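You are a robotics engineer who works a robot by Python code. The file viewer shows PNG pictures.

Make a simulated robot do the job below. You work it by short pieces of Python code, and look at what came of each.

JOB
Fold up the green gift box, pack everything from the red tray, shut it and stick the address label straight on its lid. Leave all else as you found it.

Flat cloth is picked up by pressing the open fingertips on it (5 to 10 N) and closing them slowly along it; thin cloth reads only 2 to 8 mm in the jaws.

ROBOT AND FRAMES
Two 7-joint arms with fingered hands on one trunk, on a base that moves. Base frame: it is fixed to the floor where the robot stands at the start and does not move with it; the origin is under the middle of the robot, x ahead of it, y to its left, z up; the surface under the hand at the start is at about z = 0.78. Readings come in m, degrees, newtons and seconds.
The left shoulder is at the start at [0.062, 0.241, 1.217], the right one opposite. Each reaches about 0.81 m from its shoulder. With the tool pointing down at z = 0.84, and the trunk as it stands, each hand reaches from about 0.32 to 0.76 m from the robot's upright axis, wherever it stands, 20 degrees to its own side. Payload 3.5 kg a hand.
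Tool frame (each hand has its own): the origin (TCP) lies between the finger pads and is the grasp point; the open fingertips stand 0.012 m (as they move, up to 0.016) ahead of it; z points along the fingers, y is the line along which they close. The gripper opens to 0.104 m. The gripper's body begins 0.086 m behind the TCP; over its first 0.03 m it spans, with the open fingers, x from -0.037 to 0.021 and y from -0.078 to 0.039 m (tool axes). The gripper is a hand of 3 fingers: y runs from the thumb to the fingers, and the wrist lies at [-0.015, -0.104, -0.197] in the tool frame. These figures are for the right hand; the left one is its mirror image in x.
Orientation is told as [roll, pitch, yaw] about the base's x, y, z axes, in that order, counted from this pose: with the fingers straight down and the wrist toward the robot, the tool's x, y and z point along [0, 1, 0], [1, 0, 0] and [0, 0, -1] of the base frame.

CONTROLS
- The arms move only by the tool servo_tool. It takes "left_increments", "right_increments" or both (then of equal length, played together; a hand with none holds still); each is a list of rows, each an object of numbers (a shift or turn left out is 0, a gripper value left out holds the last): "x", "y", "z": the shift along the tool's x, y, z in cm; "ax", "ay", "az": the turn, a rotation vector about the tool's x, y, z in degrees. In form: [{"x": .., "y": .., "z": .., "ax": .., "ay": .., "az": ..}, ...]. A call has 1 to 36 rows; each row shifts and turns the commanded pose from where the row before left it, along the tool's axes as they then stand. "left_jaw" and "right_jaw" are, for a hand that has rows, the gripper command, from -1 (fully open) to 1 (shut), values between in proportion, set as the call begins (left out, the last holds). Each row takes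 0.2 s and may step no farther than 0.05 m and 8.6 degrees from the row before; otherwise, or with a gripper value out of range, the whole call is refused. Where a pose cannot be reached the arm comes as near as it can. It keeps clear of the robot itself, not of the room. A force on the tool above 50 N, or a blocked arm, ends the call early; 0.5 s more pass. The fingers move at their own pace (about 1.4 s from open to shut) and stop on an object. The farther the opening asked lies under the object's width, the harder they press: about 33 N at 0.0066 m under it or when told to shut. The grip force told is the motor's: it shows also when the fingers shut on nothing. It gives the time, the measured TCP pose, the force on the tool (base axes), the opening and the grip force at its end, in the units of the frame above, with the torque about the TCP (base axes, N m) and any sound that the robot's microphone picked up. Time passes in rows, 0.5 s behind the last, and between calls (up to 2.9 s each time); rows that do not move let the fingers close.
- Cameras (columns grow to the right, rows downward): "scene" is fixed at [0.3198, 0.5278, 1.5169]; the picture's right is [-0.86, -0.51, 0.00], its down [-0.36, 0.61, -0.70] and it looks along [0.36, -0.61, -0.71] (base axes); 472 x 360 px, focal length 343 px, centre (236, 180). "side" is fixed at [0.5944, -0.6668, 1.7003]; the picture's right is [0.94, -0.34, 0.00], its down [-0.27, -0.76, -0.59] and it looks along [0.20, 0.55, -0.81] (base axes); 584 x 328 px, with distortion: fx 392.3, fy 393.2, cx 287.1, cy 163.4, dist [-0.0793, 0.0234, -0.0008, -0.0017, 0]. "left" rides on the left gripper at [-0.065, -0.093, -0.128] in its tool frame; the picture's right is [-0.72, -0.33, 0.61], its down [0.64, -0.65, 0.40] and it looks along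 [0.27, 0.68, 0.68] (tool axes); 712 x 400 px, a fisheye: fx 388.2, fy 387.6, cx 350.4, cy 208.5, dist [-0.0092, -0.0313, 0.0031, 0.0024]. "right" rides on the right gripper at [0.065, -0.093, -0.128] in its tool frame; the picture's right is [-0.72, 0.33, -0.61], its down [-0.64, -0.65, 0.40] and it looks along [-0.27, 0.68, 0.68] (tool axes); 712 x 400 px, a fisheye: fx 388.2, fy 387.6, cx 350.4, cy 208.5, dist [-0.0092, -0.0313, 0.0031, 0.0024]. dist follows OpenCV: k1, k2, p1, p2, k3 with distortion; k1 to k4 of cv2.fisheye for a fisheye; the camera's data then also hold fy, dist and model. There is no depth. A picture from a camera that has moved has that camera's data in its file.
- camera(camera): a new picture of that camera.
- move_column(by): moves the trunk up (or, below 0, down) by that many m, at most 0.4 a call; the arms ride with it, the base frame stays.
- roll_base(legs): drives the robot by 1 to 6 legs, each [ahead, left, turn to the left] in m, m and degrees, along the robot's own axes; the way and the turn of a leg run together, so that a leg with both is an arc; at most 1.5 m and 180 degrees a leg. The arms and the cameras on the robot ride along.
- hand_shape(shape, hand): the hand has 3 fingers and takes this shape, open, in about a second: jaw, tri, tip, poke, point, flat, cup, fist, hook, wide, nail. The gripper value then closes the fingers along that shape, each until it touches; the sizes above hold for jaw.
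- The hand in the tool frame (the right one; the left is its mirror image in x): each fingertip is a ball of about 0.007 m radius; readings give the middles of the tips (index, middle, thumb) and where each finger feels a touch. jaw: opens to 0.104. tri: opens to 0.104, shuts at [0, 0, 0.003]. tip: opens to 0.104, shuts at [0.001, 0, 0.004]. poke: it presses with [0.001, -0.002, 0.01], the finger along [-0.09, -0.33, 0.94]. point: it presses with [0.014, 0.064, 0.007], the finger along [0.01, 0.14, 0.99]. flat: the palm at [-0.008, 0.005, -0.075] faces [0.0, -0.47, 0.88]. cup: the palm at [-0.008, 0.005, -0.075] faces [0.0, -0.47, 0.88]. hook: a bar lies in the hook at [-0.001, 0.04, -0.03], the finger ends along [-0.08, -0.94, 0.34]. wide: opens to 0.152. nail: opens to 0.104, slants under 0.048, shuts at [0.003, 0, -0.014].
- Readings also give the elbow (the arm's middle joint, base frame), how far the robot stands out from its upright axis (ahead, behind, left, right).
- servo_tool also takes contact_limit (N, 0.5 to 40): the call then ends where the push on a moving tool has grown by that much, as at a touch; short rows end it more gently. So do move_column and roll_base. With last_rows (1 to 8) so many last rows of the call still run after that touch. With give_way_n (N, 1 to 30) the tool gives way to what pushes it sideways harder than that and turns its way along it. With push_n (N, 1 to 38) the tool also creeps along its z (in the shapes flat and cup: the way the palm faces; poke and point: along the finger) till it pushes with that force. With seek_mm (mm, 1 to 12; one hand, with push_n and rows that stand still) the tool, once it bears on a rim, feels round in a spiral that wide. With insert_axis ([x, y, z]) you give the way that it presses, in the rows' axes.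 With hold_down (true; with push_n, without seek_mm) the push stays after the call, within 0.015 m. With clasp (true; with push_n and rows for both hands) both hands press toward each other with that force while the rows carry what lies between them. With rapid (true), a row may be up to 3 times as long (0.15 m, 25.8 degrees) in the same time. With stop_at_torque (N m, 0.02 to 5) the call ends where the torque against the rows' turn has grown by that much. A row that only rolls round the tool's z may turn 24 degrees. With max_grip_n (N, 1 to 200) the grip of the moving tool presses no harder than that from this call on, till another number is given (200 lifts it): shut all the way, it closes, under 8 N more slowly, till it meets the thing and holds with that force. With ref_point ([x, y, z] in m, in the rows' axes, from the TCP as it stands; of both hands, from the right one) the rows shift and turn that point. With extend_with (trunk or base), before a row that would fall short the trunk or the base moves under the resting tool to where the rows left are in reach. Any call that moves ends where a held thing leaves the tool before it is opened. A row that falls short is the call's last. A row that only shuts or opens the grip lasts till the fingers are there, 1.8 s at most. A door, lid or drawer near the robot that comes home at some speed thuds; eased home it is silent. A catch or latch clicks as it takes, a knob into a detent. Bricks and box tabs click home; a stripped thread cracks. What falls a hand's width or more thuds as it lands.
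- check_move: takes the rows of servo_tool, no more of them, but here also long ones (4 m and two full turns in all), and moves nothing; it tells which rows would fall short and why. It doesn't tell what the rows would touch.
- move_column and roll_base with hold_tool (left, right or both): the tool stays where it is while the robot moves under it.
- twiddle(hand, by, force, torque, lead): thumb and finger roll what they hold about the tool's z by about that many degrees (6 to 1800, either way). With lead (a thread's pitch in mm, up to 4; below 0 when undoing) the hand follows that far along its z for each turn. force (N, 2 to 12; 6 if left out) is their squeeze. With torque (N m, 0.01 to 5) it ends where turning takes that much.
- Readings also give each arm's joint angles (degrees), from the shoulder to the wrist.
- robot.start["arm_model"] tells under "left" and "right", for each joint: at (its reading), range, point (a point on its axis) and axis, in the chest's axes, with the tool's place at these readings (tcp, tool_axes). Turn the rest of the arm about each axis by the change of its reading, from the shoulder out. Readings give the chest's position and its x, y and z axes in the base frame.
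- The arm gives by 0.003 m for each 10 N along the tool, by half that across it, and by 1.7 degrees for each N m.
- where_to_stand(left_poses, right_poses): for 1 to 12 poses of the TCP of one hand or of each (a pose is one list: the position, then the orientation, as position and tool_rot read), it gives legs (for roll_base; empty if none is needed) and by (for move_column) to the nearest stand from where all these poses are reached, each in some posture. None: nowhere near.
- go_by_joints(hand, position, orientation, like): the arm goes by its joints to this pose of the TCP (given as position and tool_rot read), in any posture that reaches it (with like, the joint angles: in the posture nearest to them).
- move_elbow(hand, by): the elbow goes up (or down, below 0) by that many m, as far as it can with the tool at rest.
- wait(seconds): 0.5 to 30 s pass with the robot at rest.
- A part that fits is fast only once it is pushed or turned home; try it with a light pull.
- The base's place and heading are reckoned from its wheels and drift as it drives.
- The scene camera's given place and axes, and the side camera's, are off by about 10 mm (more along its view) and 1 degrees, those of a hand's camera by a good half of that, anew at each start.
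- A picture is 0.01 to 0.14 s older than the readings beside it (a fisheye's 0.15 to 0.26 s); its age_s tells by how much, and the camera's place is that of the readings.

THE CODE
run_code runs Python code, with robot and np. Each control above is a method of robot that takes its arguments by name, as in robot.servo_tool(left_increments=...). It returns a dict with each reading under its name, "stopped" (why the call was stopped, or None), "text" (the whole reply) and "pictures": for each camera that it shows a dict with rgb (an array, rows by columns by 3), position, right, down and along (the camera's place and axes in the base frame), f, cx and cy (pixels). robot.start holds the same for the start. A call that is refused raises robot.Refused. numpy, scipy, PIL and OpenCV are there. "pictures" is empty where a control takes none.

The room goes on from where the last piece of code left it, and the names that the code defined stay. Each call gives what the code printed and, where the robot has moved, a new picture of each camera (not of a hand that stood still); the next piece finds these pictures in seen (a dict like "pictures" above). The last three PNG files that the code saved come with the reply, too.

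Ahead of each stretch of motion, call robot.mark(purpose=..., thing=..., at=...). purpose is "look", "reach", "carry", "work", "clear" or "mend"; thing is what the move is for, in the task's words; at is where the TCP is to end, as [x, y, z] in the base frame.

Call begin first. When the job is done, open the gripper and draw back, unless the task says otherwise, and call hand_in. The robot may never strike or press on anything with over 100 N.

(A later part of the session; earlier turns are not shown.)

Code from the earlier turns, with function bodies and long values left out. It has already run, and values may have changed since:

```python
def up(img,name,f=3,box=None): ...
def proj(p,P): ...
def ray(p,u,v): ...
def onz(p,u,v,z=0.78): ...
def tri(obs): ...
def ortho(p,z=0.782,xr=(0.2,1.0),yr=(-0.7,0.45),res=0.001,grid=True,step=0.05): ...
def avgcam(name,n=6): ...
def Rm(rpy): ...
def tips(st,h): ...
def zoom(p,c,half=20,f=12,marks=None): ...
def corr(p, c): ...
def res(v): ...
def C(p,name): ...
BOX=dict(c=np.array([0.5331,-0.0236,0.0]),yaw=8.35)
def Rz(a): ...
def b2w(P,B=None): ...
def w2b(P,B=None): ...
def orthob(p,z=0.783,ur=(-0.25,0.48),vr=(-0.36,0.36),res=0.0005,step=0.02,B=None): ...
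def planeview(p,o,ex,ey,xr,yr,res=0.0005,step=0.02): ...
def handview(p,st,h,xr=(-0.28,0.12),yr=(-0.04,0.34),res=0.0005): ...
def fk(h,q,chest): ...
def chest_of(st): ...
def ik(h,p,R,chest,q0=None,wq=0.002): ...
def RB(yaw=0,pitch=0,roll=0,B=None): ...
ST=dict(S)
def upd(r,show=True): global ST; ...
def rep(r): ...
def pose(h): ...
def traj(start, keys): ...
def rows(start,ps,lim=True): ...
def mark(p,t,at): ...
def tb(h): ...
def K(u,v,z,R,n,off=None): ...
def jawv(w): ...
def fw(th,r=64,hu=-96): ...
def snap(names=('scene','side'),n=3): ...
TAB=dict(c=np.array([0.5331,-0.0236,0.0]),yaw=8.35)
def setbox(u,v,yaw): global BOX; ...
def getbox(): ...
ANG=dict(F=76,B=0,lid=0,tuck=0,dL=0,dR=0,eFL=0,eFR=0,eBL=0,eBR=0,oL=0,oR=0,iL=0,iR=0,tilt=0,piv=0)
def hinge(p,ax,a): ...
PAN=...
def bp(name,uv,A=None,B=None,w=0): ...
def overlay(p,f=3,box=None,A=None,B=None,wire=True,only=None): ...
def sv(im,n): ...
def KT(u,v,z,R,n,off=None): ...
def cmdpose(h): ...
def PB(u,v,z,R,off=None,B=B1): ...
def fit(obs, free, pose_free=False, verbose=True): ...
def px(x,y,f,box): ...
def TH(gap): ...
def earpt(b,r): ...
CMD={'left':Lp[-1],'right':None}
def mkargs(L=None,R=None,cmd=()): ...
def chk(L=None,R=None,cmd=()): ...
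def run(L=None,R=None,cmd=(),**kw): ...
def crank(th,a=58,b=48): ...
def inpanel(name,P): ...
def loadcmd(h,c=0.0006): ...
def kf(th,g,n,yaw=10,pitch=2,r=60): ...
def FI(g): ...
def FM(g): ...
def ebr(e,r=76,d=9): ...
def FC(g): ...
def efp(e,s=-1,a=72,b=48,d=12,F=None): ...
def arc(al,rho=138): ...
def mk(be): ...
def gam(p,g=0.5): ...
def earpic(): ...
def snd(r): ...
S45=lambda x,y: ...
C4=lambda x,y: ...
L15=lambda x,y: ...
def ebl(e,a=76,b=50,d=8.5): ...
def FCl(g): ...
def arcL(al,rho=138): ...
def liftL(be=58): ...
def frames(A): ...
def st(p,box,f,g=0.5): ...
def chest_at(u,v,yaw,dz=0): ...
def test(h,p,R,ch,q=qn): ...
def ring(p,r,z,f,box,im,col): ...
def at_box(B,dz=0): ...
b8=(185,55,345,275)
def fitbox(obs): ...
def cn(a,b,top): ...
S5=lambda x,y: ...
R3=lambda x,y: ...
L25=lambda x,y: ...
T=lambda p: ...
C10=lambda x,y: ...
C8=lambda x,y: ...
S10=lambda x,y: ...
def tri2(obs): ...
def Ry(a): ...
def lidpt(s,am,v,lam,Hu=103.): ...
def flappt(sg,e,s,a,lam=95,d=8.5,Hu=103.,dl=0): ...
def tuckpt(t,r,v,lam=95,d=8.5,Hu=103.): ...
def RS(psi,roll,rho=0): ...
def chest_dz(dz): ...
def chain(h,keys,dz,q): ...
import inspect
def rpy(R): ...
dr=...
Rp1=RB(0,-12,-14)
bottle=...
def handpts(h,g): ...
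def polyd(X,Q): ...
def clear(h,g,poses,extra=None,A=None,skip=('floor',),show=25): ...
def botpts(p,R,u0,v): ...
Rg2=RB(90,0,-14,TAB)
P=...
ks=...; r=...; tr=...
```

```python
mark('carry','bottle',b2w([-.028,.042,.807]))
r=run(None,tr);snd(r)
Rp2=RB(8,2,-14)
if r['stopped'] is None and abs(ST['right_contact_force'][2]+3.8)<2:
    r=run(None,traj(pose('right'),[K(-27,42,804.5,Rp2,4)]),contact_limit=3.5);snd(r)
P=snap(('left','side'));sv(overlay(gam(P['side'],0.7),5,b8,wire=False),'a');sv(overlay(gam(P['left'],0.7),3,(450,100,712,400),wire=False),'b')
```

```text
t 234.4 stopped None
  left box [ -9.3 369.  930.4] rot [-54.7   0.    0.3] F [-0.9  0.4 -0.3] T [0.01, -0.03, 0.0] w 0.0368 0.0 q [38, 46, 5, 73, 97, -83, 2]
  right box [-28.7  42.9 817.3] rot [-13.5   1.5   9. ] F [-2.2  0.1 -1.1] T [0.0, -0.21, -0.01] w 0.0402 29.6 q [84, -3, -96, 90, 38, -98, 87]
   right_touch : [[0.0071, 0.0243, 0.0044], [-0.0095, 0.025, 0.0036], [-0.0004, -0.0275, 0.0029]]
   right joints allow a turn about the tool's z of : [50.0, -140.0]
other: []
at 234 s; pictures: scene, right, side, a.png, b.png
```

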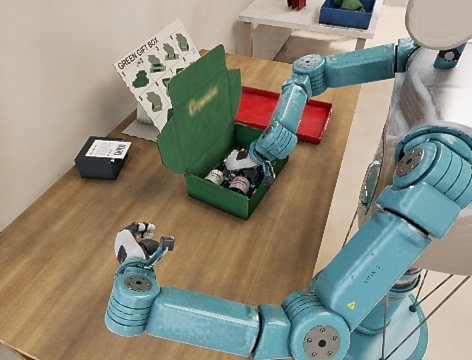

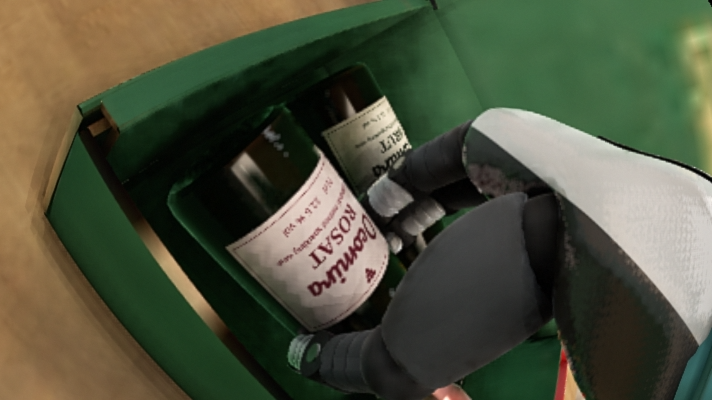

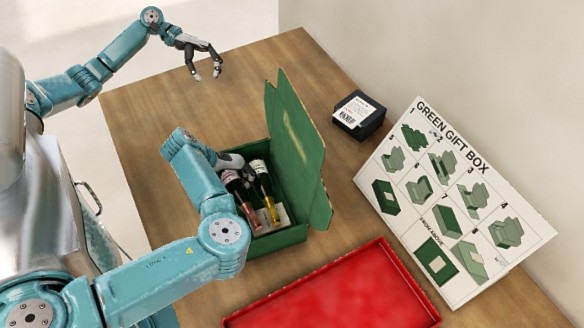

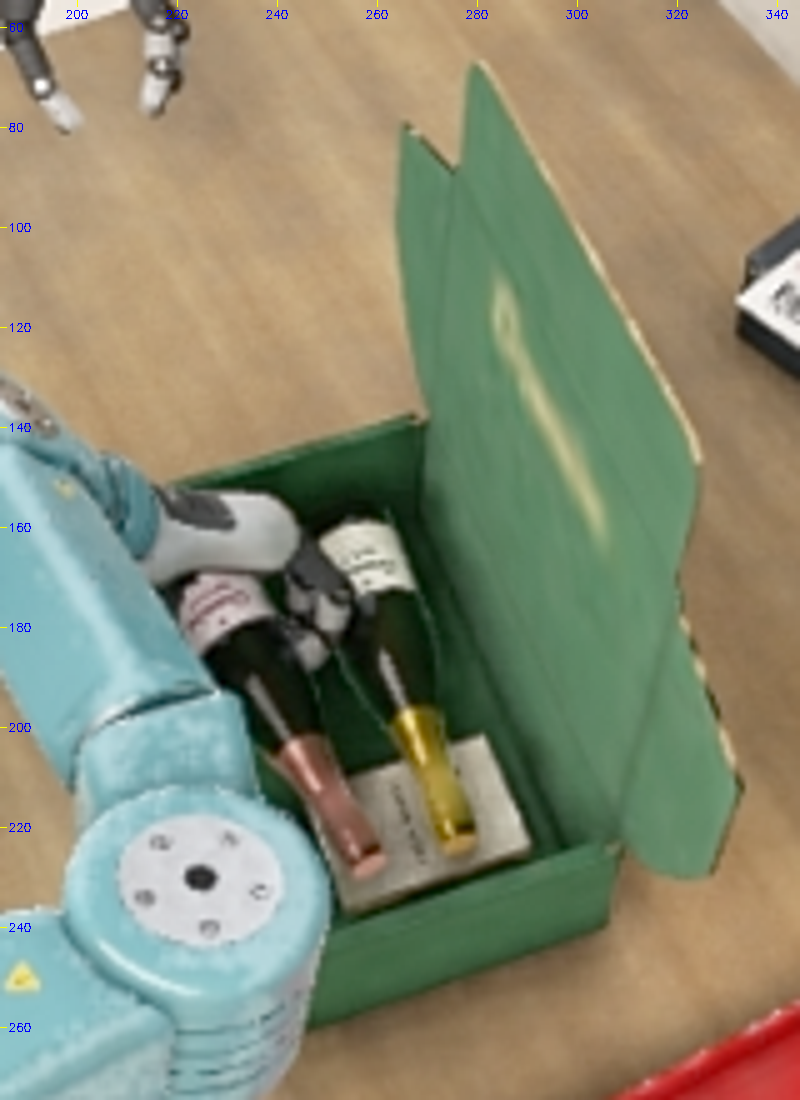

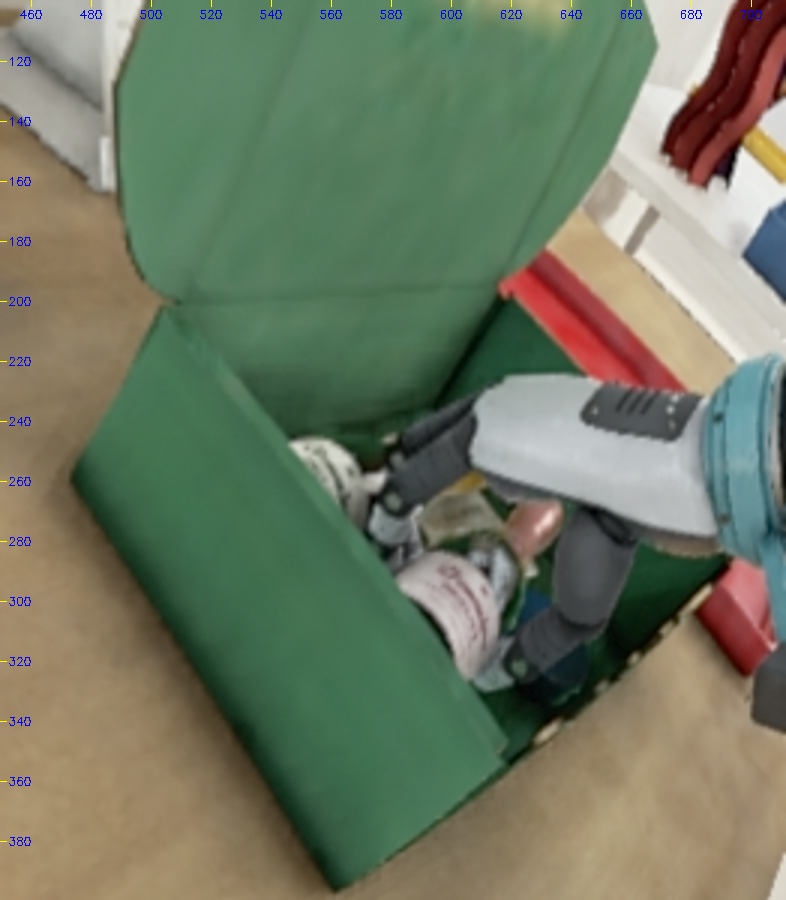

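```python
Rp2=RB(7,0,-14)
r=run(None,traj(pose('right'),[K(-21,42,815,Rp2,2),K(-23,42,806.5,Rp2,3)]),contact_limit=9);snd(r)
P=snap(('left','side'));sv(overlay(gam(P['side'],0.7),5,b8,wire=False),'a')
```

```text
t 235.8 stopped None
  left box [ -9.1 369.1 930.3] rot [-54.7   0.    0.3] F [-0.  -0.6 -0.2] T [0.0, 0.04, -0.04] w 0.0368 0.0 q [38, 46, 5, 73, 97, -83, 2]
  right box [-20.1  42.  808.8] rot [-14.2   0.3   6.8] F [ 1.3 -0.3  1.7] T [0.01, -0.06, 0.03] w 0.0402 29.6 q [81, -4, -94, 87, 33, -100, 86]
   right_touch : [[0.0067, 0.0248, 0.004], [-0.0102, 0.0248, 0.0041], [-0.0006, -0.0274, 0.0025]]
   right joints allow a turn about the tool's z of : [40.0, -140.0]
other: []
at 236 s; pictures: scene, right, side, a.png
```

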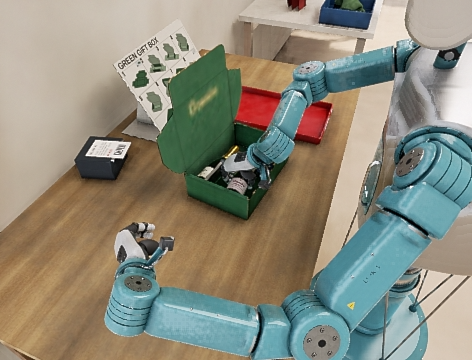

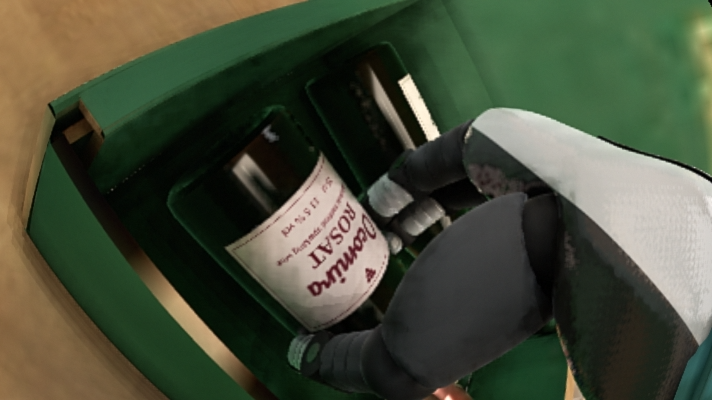

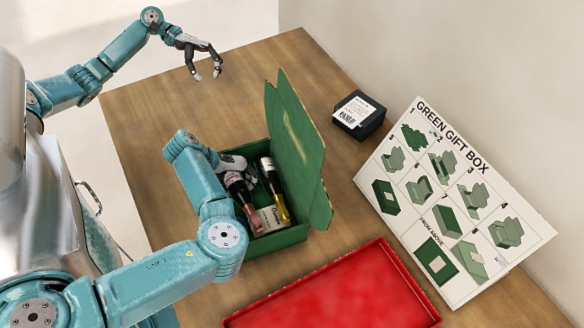

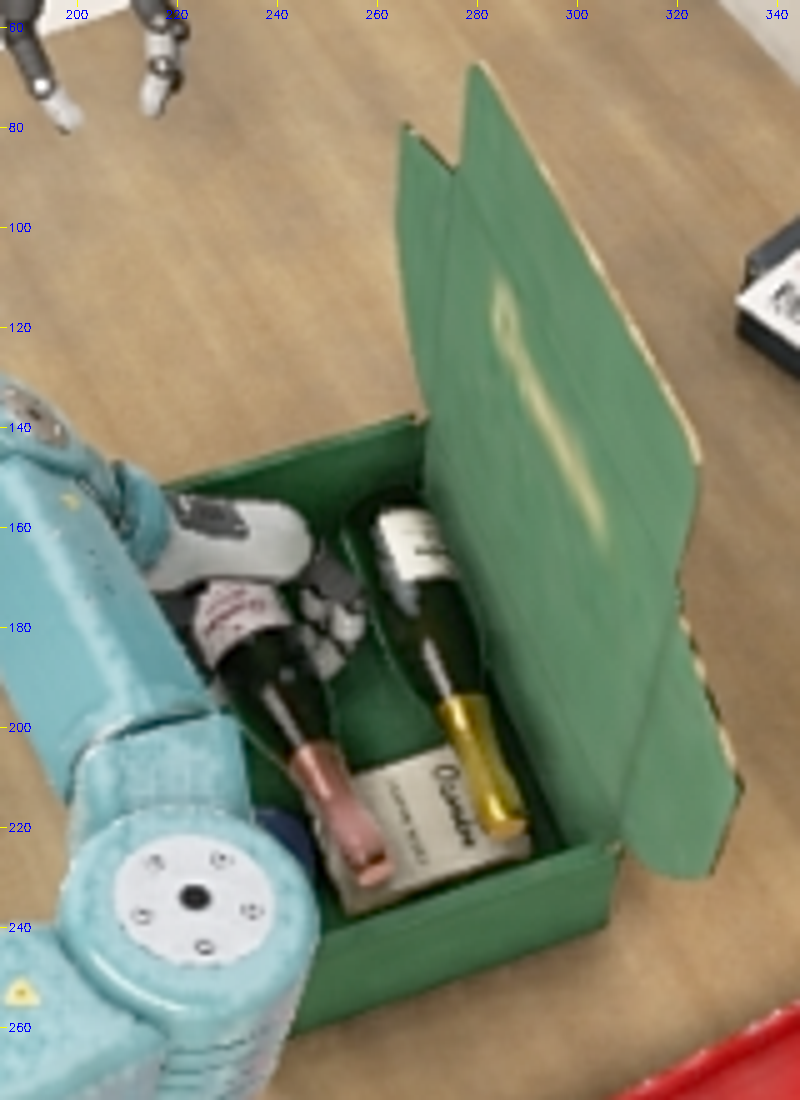

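```python
def showk(ks):
    for k in ks: print((w2b(k[0])*1000).round(),np.round(np.array(rpy(Rz(-BOX['yaw'])@k[1])),0),k[2] if len(k)>2 else '')
for n in('t56','fl','fr'):
    v_=globals()[n];print(n,type(v_))
    try: showk(v_)
    except Exception as e: print(v_)
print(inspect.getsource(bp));print(PAN['tuck'],PAN['lid'],PAN['dL'],PAN['F'])
print(w2b(bp('lid',PAN['lid']))*1000, lidpt(188,0,133), w2b(bp('tuck',PAN['tuck'],dict(ANG,tuck=90)))*1000, tuckpt(90,77,0,d=0))
```

```text
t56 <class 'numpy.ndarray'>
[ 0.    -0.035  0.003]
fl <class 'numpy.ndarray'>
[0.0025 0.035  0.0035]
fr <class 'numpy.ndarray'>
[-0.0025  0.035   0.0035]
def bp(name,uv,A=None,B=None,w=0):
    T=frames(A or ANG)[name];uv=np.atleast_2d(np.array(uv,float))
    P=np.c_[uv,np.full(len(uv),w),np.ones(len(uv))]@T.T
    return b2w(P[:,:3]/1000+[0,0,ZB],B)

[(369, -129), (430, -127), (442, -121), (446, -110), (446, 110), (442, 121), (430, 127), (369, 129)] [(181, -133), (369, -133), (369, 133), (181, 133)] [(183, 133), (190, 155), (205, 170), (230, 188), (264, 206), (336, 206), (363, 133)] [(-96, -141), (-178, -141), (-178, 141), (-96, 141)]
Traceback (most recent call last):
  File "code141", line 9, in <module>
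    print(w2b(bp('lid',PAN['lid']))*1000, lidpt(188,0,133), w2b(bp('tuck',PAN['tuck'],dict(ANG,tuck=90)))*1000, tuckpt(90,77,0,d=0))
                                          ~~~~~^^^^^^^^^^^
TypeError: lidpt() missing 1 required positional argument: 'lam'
at 236 s; pictures: none, as the robot has not moved
```

```python
print((w2b(bp('lid',PAN['lid']))*1000).round(), lidpt(188,0,133,95).round(), (w2b(bp('tuck',PAN['tuck'],dict(ANG,tuck=90)))*1000).round()[3], tuckpt(90,77,0,d=0).round(),(w2b(bp('dL',PAN['dL'],dict(ANG,dL=90,lid=40)))*1000).round()[5],flappt(1,90,155,73,55,0).round(),(w2b(bp('dR',PAN['dR'],dict(ANG,dR=90,lid=40)))*1000).round()[5])
def AS(lam=95,t=0,eL=0,eR=0,B=85): return dict(ANG,B=B,lid=180-B-lam,tuck=t,dL=eL,dR=eR)
def KP(P_,R,n,off=None): return K(P_[0],P_[1],P_[2],R,n,off)
def cl1(h,g,k,A,show=12,skip=('base',)):
    Hp=handpts(h,g);X=k[0]+Hp[:,:3]@k[1].T/1000;res=[]
    for n,pl in PAN.items():
        if n in skip or n.startswith('e'): continue
        d=polyd(X,bp(n,pl,A,None))-Hp[:,3]-1.5
        js=[j for j in np.argsort(d)[:3] if d[j]<show]
        if js: res.append((n,[(int(j),int(round(d[j]))) for j in js]))
    return res
def hh(gL,kL,gR,kR):
    a=handpts('left',gL);b=handpts('right',gR)
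    X=kL[0]*1000+a[:,:3]@kL[1].T;Y=kR[0]*1000+b[:,:3]@kR[1].T
    D=np.linalg.norm(X[:,None]-Y[None],axis=2)-a[:,3][:,None]-b[:,3][None];i=np.unravel_index(D.argmin(),D.shape);return int(D.min()),int(i[0]),int(i[1])
# left support
RL=RS(0,-70);kS=KP(lidpt(135,0,139,95),RL,1)
print('support',cl1('left',12,kS,AS()))
q=np.array(ST['left_joint angles'],float);chain('left',[kS],0,q)
q=np.array(ST['right_joint angles'],float)
print('hook')
g=80
for t,Rh,r_ in[(0,RB(20,-30,25),55),(45,RB(20,-30,25),55),(90,RB(20,-30,25),55),(135,RB(20,-35,25),55)]:
    k=KP(tuckpt(t,r_,70),Rh,1,FC(g));print(t,(w2b(k[0])*1000).round(),cl1('right',g,k,AS(t=t)),hh(12,kS,g,k));chain('right',[k],0,q)
```

```text
[[ 103. -133.  868.]
 [ 120. -133. 1055.]
 [ 120.  133. 1055.]
 [ 103.  133.  868.]] [ 119.  133. 1054.] [  43. -110. 1062.] [  43.    0. 1061.] [-45. 133. 953.] [-46. 133. 952.] [ -45. -133.  953.]
support [('lid', [(0, 4), (12, 5), (6, 7)]), ('dL', [(19, 2), (18, 2), (0, 4)])]
   [53.0, 22.0, -10.0, 79.0, 82.0, -67.0, 28.0] 0.0 0.0 elbow [-247.  310.  947.]
hook
0 [  92.   56. 1088.] [('tuck', [(1, -7), (0, -5), (2, -2)])] (105, 12, 12)
   [91.0, 23.0, -68.0, 105.0, 33.0, -59.0, 75.0] 0.0 0.0 elbow [ -87. -357. 1096.]
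45 [  50.   56. 1082.] [('tuck', [(0, -2), (6, 0), (1, 6)])] (106, 12, 0)
   [89.0, 24.0, -69.0, 114.0, 29.0, -66.0, 80.0] 0.0 0.0 elbow [ -88. -360. 1088.]
90 [  25.   56. 1047.] [('tuck', [(6, -4), (0, 2), (7, 9)])] (86, 12, 0)
   [85.0, 25.0, -72.0, 120.0, 23.0, -67.0, 85.0] 0.0 0.0 elbow [ -93. -364. 1069.]
135 [  33.   57. 1002.] [('tuck', [(6, -6), (7, 4), (0, 5)])] (59, 12, 0)
   [80.0, 27.0, -78.0, 119.0, 7.0, -61.0, 90.0] 0.0 0.0 elbow [-104. -374. 1040.]
at 236 s; pictures: none, as the robot has not moved
```

```python
RL=RS(0,-60);kS=KP(lidpt(135,0,139,95),RL,1)
print('support',cl1('left',12,kS,AS()))
q=np.array([80,27,-60,119,7,-61,90.])
print('right flap');g=56
for e,psi in[(0,12),(35,15),(70,18),(100,20)]:
    k=KP(flappt(-1,e,135,48),RS(psi,72),1,TH(g));print(e,(w2b(k[0])*1000).round(),cl1('right',g,k,AS(t=65,eR=e)))
    q,er,a,pts=ik('right',k[0],k[1],chest_of(ST),q);print('   ',q.round(),round(er,4),(w2b(pts[3])*1000).round())
print('lid down R')
for lam,rho in[(80,10),(60,25),(38,42)]:
    k=KP(flappt(-1,100,135,48,lam),RS(20,72,rho),1,TH(g));print(lam,(w2b(k[0])*1000).round(),cl1('right',g,k,AS(lam,t=65,eR=100)))
    q,er,a,pts=ik('right',k[0],k[1],chest_of(ST),q);print('   ',q.round(),round(er,4),(w2b(pts[3])*1000).round(),(w2b(pts[5])*1000).round())
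print('left flap');g=100;q=np.array([53,22,-10,79,82,-67,28.])
for e,s,a_ in[(0,55,45),(35,55,45),(70,75,46),(100,135,48)]:
    k=KP(flappt(1,e,s,a_),RS(-15,-65),1,FCl(g));print(e,(w2b(k[0])*1000).round(),cl1('left',g,k,AS(t=65,eL=e,eR=100)))
    q,er,a,pts=ik('left',k[0],k[1],chest_of(ST),q);print('   ',q.round(),round(er,4),(w2b(pts[3])*1000).round())
for lam in(80,60,38):
    k=KP(flappt(1,100,135,48,lam),RS(-15,-65),1,FCl(g));print(lam,(w2b(k[0])*1000).round(),cl1('left',g,k,AS(lam,t=65,eL=100,eR=100),20))
    q,er,a,pts=ik('left',k[0],k[1],chest_of(ST),q);print('   ',q.round(),round(er,4),(w2b(pts[3])*1000).round())
```

```text
support [('lid', [(0, 4), (12, 5), (6, 8)]), ('dL', [(0, 4), (12, 4), (6, 5)])]
right flap
0 [ 158. -177. 1001.] [('dR', [(14, -4), (13, -3), (12, -1)])]
    [ 52.  25.  -4.  76.  86. -70.  25.] 0.0 [-165. -398.  948.]
35 [ 129. -171. 1004.] [('dR', [(12, -1), (13, 5), (14, 12)])]
    [ 48.  27.  -5.  82.  88. -71.  27.] 0.0 [-178. -407.  939.]
70 [ 107. -149. 1006.] [('dR', [(12, -1), (13, 11)])]
    [ 47.  27.  -7.  87.  89. -71.  29.] 0.0 [-183. -406.  933.]
100 [ 100. -124. 1006.] [('lid', [(0, 7), (6, 10)]), ('dR', [(12, 0), (13, 11)])]
    [ 48.  25. -10.  88.  88. -69.  30.] 0.0 [-179. -397.  933.]
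lid down R
80 [  65. -124.  998.] [('lid', [(0, 7), (6, 9)]), ('dR', [(12, 0), (13, 11)])]
    [ 39.  26.  -7.  99.  88. -65.  24.] 0.0 [-214. -408.  908.] [  25. -340. 1038.]
60 [  24. -124.  974.] [('lid', [(0, 7), (6, 8)]), ('dR', [(12, 0), (13, 11)])]
    [ 26.  24.  -2. 110.  89. -59.   7.] 0.0 [-266. -409.  878.] [ -25. -340. 1003.]
38 [  -9. -124.  935.] [('lid', [(6, 6), (0, 7)]), ('dR', [(12, 0), (13, 11)])]
    [ 14.  19.   2. 112.  94. -57. -21.] 0.0 [-322. -391.  853.] [ -64. -340.  948.]
left flap
0 [ 62. 195. 924.] [('dL', [(0, -2), (6, 1), (1, 4)])]
    [ 53.  27. -10.  63.  95. -82.   2.] 0.0 [-260.  335.  953.]
35 [ 35. 192. 927.] [('dL', [(0, -4), (6, 3), (1, 8)])]
    [ 46.  31. -10.  74.  98. -80.   6.] 0.0 [-288.  349.  940.]
70 [ 15. 174. 949.] [('dL', [(0, -4), (6, 4), (1, 8)])]
    [ 43.  33. -11.  85.  99. -77.  14.] 0.0 [-305.  359.  936.]
100 [  12.  150. 1009.] [('dL', [(0, -3), (6, 3), (1, 6)])]
    [ 48.  35. -13.  92.  99. -75.  25.] 0.0 [-292.  367.  954.]
80 [-23. 150. 995.] [('dL', [(0, -3), (6, 4), (1, 6)])]
    [ 40.  39. -11. 101. 101. -73.  26.] 0.0 [-327.  379.  942.]
60 [-61. 150. 963.] [('dL', [(0, -4), (6, 4), (1, 5)])]
    [ 29.  41.  -7. 108. 102. -70.  24.] 0.0 [-372.  385.  927.]
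38 [-88. 150. 915.] [('dL', [(0, -4), (6, 5), (1, 5)])]
    [ 18.  41.  -4. 109. 102. -68.  16.] 0.0 [-410.  379.  912.]
at 236 s; pictures: none, as the robot has not moved
```

```python
def chest_at(x,y,hd,dz):
    tilt=6.7+(-dz)*50;fw=0.042+(-dz)*0.3
    return np.array([x,y,0])+Rz(hd)@[fw,0,1.2195+dz],Rz(hd)@Ry(tilt)
bx_,by_,bh_=ST['robot x, y, heading'];print(ST['robot x, y, heading'],chest_at(bx_,by_,bh_,-0.08),chest_of(ST))
CH0=chest_at(bx_,by_,bh_,0)
def RT(psi,roll,rho): return RS(psi,roll,rho)
g=66
for psi,roll in[(0,-25),(-20,-25),(-20,-35),(-30,-20)]:
    print('psi',psi,'roll',roll);q=np.array([30,41,-4,109,80,-68,16.])
    for lam,t in[(38,65),(38,105),(18,105)]:
        k=KP(tuckpt(t,36,50,lam),RS(psi,roll,34-lam),1,TH(g))
        q,er,a,pts=ik('left',k[0],k[1],CH0,q);print('  ',lam,t,(w2b(k[0])*1000).round(),cl1('left',g,k,AS(lam,t,95,95),10),q.round(),round(er,4),(w2b(pts[3])*1000).round())
```

```text
[0.1953, -0.2129, 7.9] (array([ 0.26067362, -0.20382866,  1.1395    ]), array([[ 0.97328727, -0.13744455,  0.18390454],
       [ 0.13505477,  0.99050946,  0.02551886],
       [-0.18566662,  0.        ,  0.9826128 ]])) (array([ 0.2613, -0.2027,  1.1395]), array([[ 0.9733, -0.1369,  0.1842],
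       [ 0.1345,  0.9906,  0.0255],
       [-0.186 ,  0.    ,  0.9826]]))
psi 0 roll -25
   38 65 [-41.  51. 974.] [('lid', [(6, 2), (0, 8)]), ('tuck', [(12, -1), (13, 9)])] [ 41.  25. -35. 120.  39. -88.  54.] 0.0 [-305.  307.  999.]
   38 105 [-27.  51. 953.] [('lid', [(6, -6), (0, 0), (7, 7)]), ('tuck', [(12, -1), (13, 5)])] [ 42.  26. -38. 115.  39. -82.  54.] 0.0 [-305.  314. 1004.]
   18 105 [-48.  51. 903.] [('lid', [(6, -6), (0, 0), (7, 7)]), ('tuck', [(12, 0), (13, 5)])] [ 21.  32. -40. 124.  14. -56.  53.] 0.0 [-399.  326.  965.]
psi -20 roll -25
   38 65 [-43.  38. 974.] [('lid', [(6, 1), (0, 4)]), ('tuck', [(12, -1), (13, 8)])] [ 46.  25. -35. 111.  56. -82.  34.] 0.0 [-291.  312. 1014.]
   38 105 [-29.  38. 953.] [('lid', [(6, -7), (0, -4), (7, 8)]), ('tuck', [(12, -1), (13, 3), (14, 7)])] [ 46.  26. -38. 106.  56. -77.  31.] 0.0 [-290.  314. 1016.]
   18 105 [-50.  38. 902.] [('lid', [(6, -7), (0, -4), (7, 8)]), ('tuck', [(12, 0), (13, 4), (14, 7)])] [ 27.  32. -39. 118.  38. -55.  26.] 0.0 [-373.  331.  976.]
psi -20 roll -35
   38 65 [-43.  38. 973.] [('lid', [(6, 0), (0, 5)]), ('tuck', [(12, -1), (13, 7)])] [ 42.  26. -30. 107.  64. -78.  31.] 0.0 [-305.  314. 1003.]
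   38 105 [-29.  38. 952.] [('lid', [(6, -8), (0, -3), (7, 5)]), ('tuck', [(12, -1), (13, 2), (14, 5)])] [ 42.  26. -33. 102.  64. -74.  28.] 0.0 [-303.  312. 1004.]
   18 105 [-50.  38. 902.] [('lid', [(6, -8), (0, -3), (7, 5)]), ('tuck', [(12, 0), (13, 3), (14, 5)])] [ 24.  30. -32. 112.  53. -51.  15.] 0.0 [-383.  325.  969.]
psi -30 roll -20
   38 65 [-46.  31. 974.] [('lid', [(6, 0), (0, 0)]), ('tuck', [(12, -1), (13, 8)])] [ 50.  25. -39. 107.  60. -83.  24.] 0.0 [-275.  309. 1026.]
   38 105 [-32.  31. 953.] [('lid', [(6, -8), (0, -8), (7, 7)]), ('tuck', [(12, -1), (13, 3), (14, 6)])] [ 51.  25. -42. 103.  61. -78.  22.] 0.0 [-274.  311. 1029.]
   18 105 [-53.  31. 902.] [('lid', [(6, -8), (0, -8), (7, 7)]), ('tuck', [(12, 0), (13, 3), (14, 7)])] [ 33.  32. -43. 117.  41. -58.  18.] 0.0 [-352.  333.  987.]
at 236 s; pictures: none, as the robot has not moved
```

```python
p,R=pose('right')
mark('clear','bottle',p+[0,0,0.085])
r=run(None,[(p,R),(p+[0,0,.001],R),(p+[0,0,.005],R)],right_jaw=jawv(63));snd(r)
r=upd(robot.move_column(by=0.08));snd(r);CMD['right']=CMD['left']=None
P=snap(('left','side','scene','right'));sv(overlay(gam(P['side'],0.7),5,b8,only=['lid','tuck','dL','dR']),'a');sv(overlay(gam(P['left'],0.7),2.6,(400,20,712,400),only=['lid','tuck','dL','dR']),'b');sv(overlay(gam(P['right'],0.6),1.6,wire=False),'c')
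```

```text
t 238.5 stopped None
  left box [ -9.1 369.  930.3] rot [-54.7   0.    0.3] F [-0.1  0.4 -0.3] T [0.0, 0.03, 0.0] w 0.0368 0.0 q [38, 46, 5, 73, 97, -83, 2]
  right box [-22.8  41.6 812.3] rot [-14.1   0.5   7. ] F [-0.1  0.4  0.4] T [-0.03, 0.0, 0.01] w 0.062 0.0 q [81, -4, -94, 87, 34, -100, 85]
   right joints allow a turn about the tool's z of : [50.0, -140.0]
other: []
t 240.0 stopped None
  left box [  -8.2  369.9 1009.5] rot [-54.9   0.3   0.1] F [-0.6  0.4 -0.1] T [0.04, 0.05, 0.03] w 0.0368 0.1 q [41, 42, 6, 65, 90, -86, -1]
  right box [-21.6  42.9 889.7] rot [-14.3   0.2   6.8] F [-0.1  0.5  0.1] T [-0.03, 0.02, -0.01] w 0.0619 0.1 q [55, -8, -67, 82, 2, -104, 58]
other: []
at 240 s; pictures: scene, right, left, side, a.png, b.png, c.png
```

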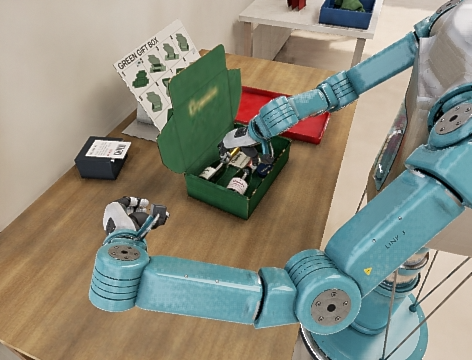

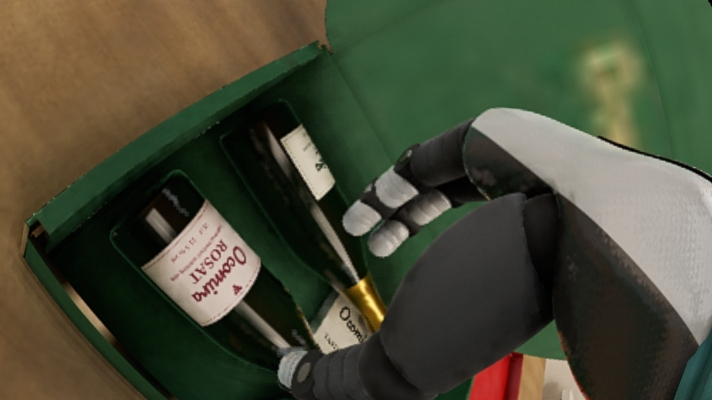

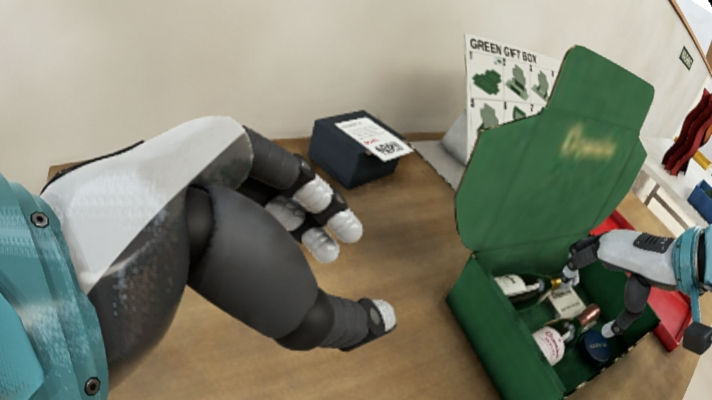

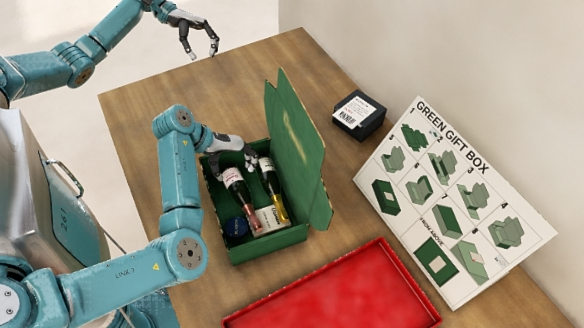

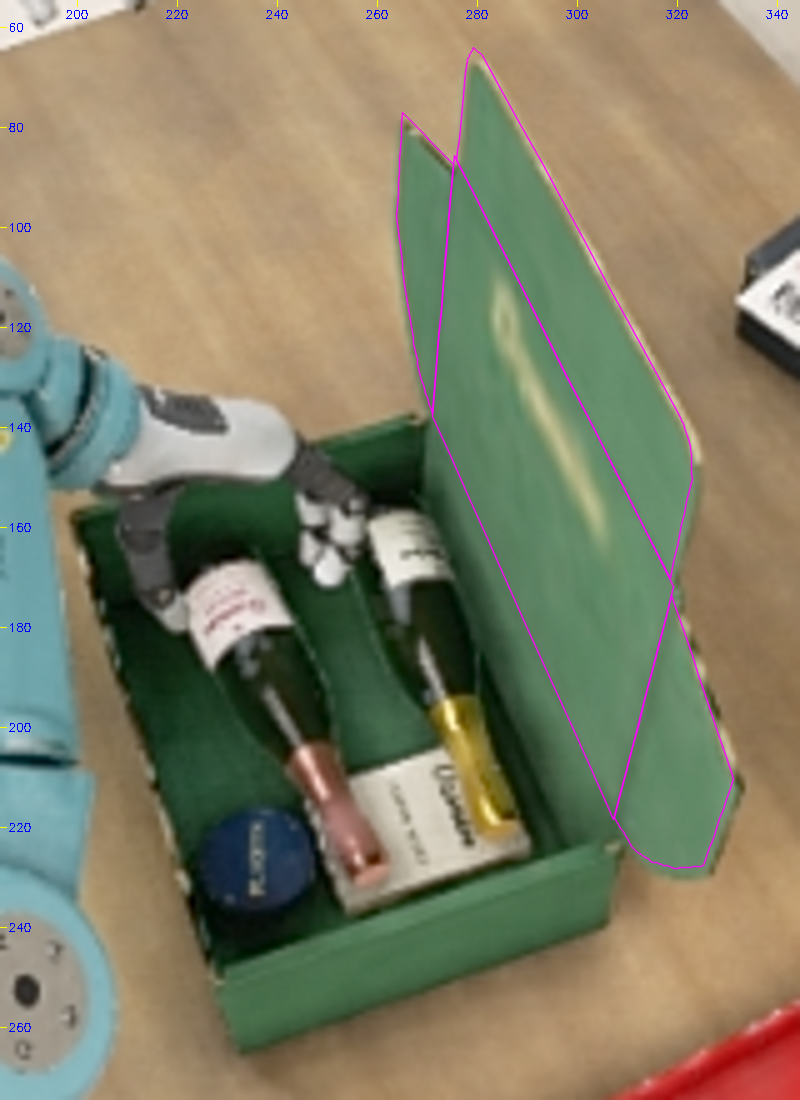

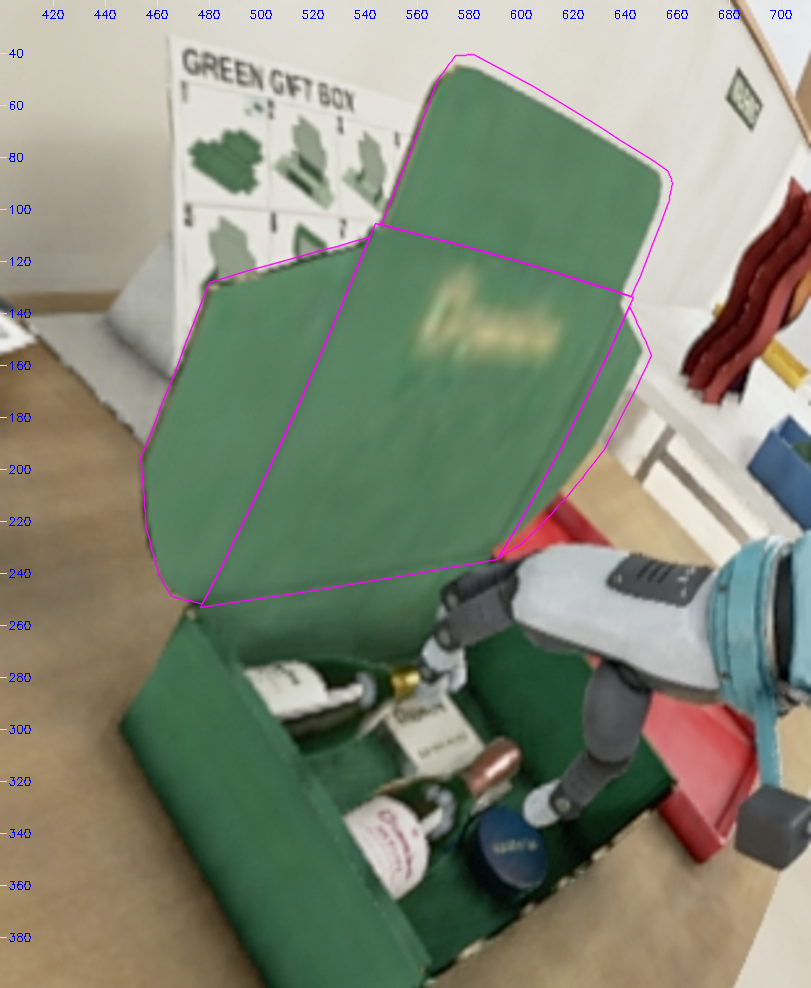

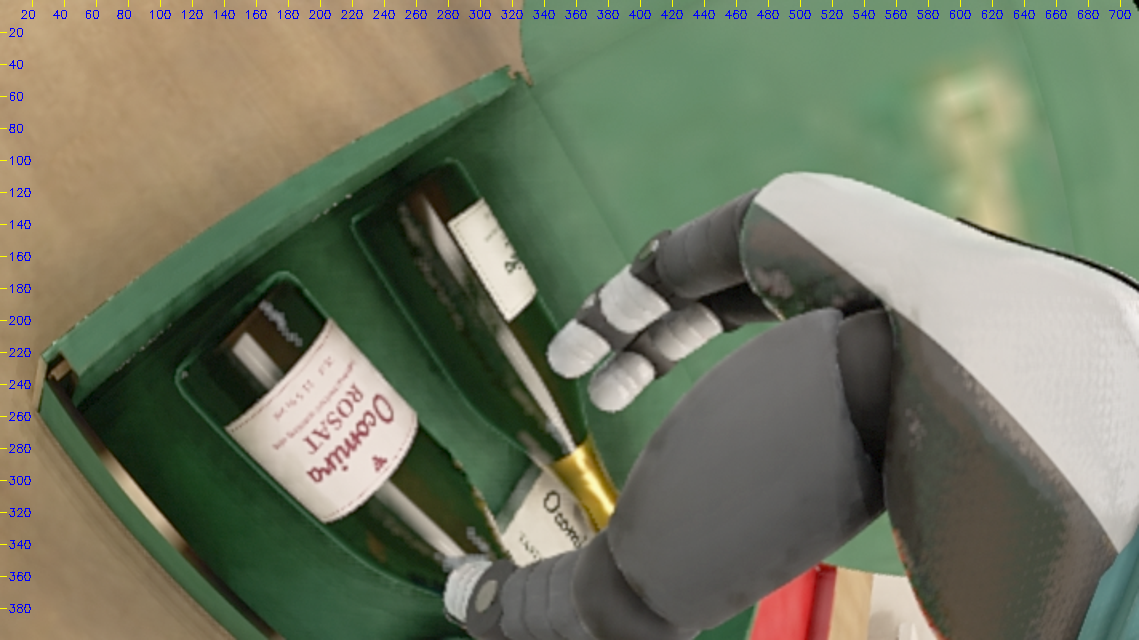

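```python
gR=80;Rh0=RB(20,-15,25)
kR=[K(-15,40,980,RB(10,-5,-2),3),K(0,42,1110,RB(16,-12,15),4),KP(tuckpt(0,104,70,d=-15),Rh0,4,FC(gR)),KP(tuckpt(0,92,70,d=22),Rh0,2,FC(gR)),KP(tuckpt(0,55,70,d=20),Rh0,3,FC(gR))]
kL=[KP(lidpt(137,-1,255,95),RL,9),KP(lidpt(135,-1.5,140,95),RL,7)]
tR=traj(pose('right'),kR);tL=traj(pose('left'),kL)
for i,(a,b) in enumerate(zip(tL,tR)): print(i,(w2b(a[0])*1000).round(),cl1('left',36,a,AS()),(w2b(b[0])*1000).round(),cl1('right',gR,b,AS()),hh(36,a,gR,b))
kH=[KP(tuckpt(t,55,70),RB(20,pi,25),n,FC(gR)) for t,pi,n in[(12,-17,3),(45,-24,4),(90,-30,5),(135,-35,5)]]
tH=traj(tR[-1],kH)
chk(tL+[tL[-1]]*len(tH),tR+tH)
```

```text
0 [   3.  364. 1009.] [] [-20.  42. 911.] [] (238, 12, 23)
1 [  18.  355. 1008.] [] [-18.  41. 945.] [] (254, 12, 23)
2 [  35.  344. 1008.] [] [-15.  40. 980.] [] (263, 0, 3)
3 [  54.  331. 1007.] [] [ -12.   40. 1015.] [] (258, 0, 2)
4 [  73.  317. 1006.] [] [  -9.   41. 1053.] [] (247, 12, 0)
5 [  89.  301. 1005.] [] [  -5.   41. 1087.] [] (242, 12, 0)
6 [ 103.  285. 1004.] [] [  -0.   42. 1110.] [] (237, 12, 0)
7 [ 112.  270. 1004.] [] [  11.   44. 1125.] [] (229, 12, 0)
8 [ 116.  255. 1003.] [] [  29.   49. 1138.] [] (220, 12, 0)
9 [ 116.  239. 1003.] [] [  50.   53. 1147.] [] (210, 12, 0)
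10 [ 116.  220. 1002.] [] [  70.   55. 1151.] [] (196, 0, 0)
11 [ 116.  200. 1002.] [] [  92.   55. 1146.] [] (177, 0, 0)
12 [ 116.  180. 1002.] [] [ 105.   55. 1136.] [] (158, 0, 0)
13 [ 116.  162. 1001.] [] [ 104.   55. 1123.] [('tuck', [(0, 10)])] (138, 1, 0)
14 [ 116.  149. 1001.] [('dL', [(18, 10), (19, 12)])] [ 102.   55. 1108.] [('tuck', [(0, 9), (1, 11)])] (118, 1, 0)
15 [ 116.  140. 1001.] [('dL', [(18, 5), (19, 6)])] [ 100.   55. 1099.] [('tuck', [(0, 7), (1, 9)])] (105, 1, 0)
check: every row is in reach
at 240 s; pictures: scene, side
```

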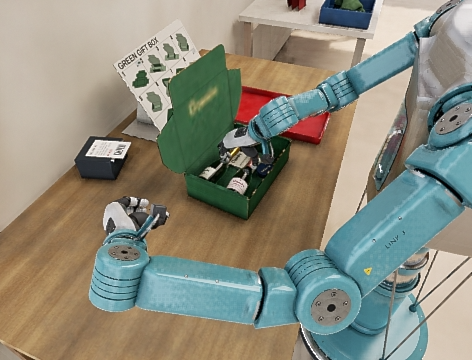

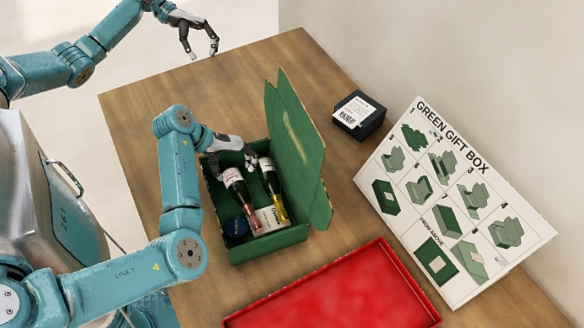

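```python
mark('reach','lid of the green gift box',tR[-1][0])
r=run(tL,tR,right_jaw=jawv(gR));snd(r);print(tb('left'),tb('right'))
P=snap(('left','side','scene','right'))
LID=['lid','tuck','dL','dR']
sv(overlay(gam(P['side'],0.7),4,(185,20,365,275),only=LID),'a');sv(overlay(gam(P['left'],0.7),1.6,only=LID),'b');sv(overlay(gam(P['right'],0.6),1.6,only=LID),'c')
```

```text
t 243.6 stopped None
  left box [ 116.   139.2 1001.2] rot [-59.7  -0.5   0.3] F [ 0.   0.8 -0.4] T [0.0, 0.01, 0.03] w 0.0368 0.0 q [50, 17, -10, 67, 73, -67, 14]
  right box [  98.8   54.  1100.4] rot [ 24.9 -15.1  19.8] F [ 0.2 -0.5  0.3] T [-0.01, 0.0, 0.0] w 0.078 0.1 q [74, 13, -54, 89, 41, -66, 54]
   left joints allow a turn about the tool's z of : [40.0, -90.0]
   right joints allow a turn about the tool's z of : [100.0, -90.0]
other: []
[[ 140.2  132.7 1005.3]
 [ 140.7  141.3  989.6]
 [  90.3  136.5  999. ]] [[ 139.4   75.3 1112.1]
 [ 145.8   62.8 1104.5]
 [  55.3   39.3 1084.6]]
at 244 s; pictures: scene, right, left, side, a.png, b.png, c.png
```

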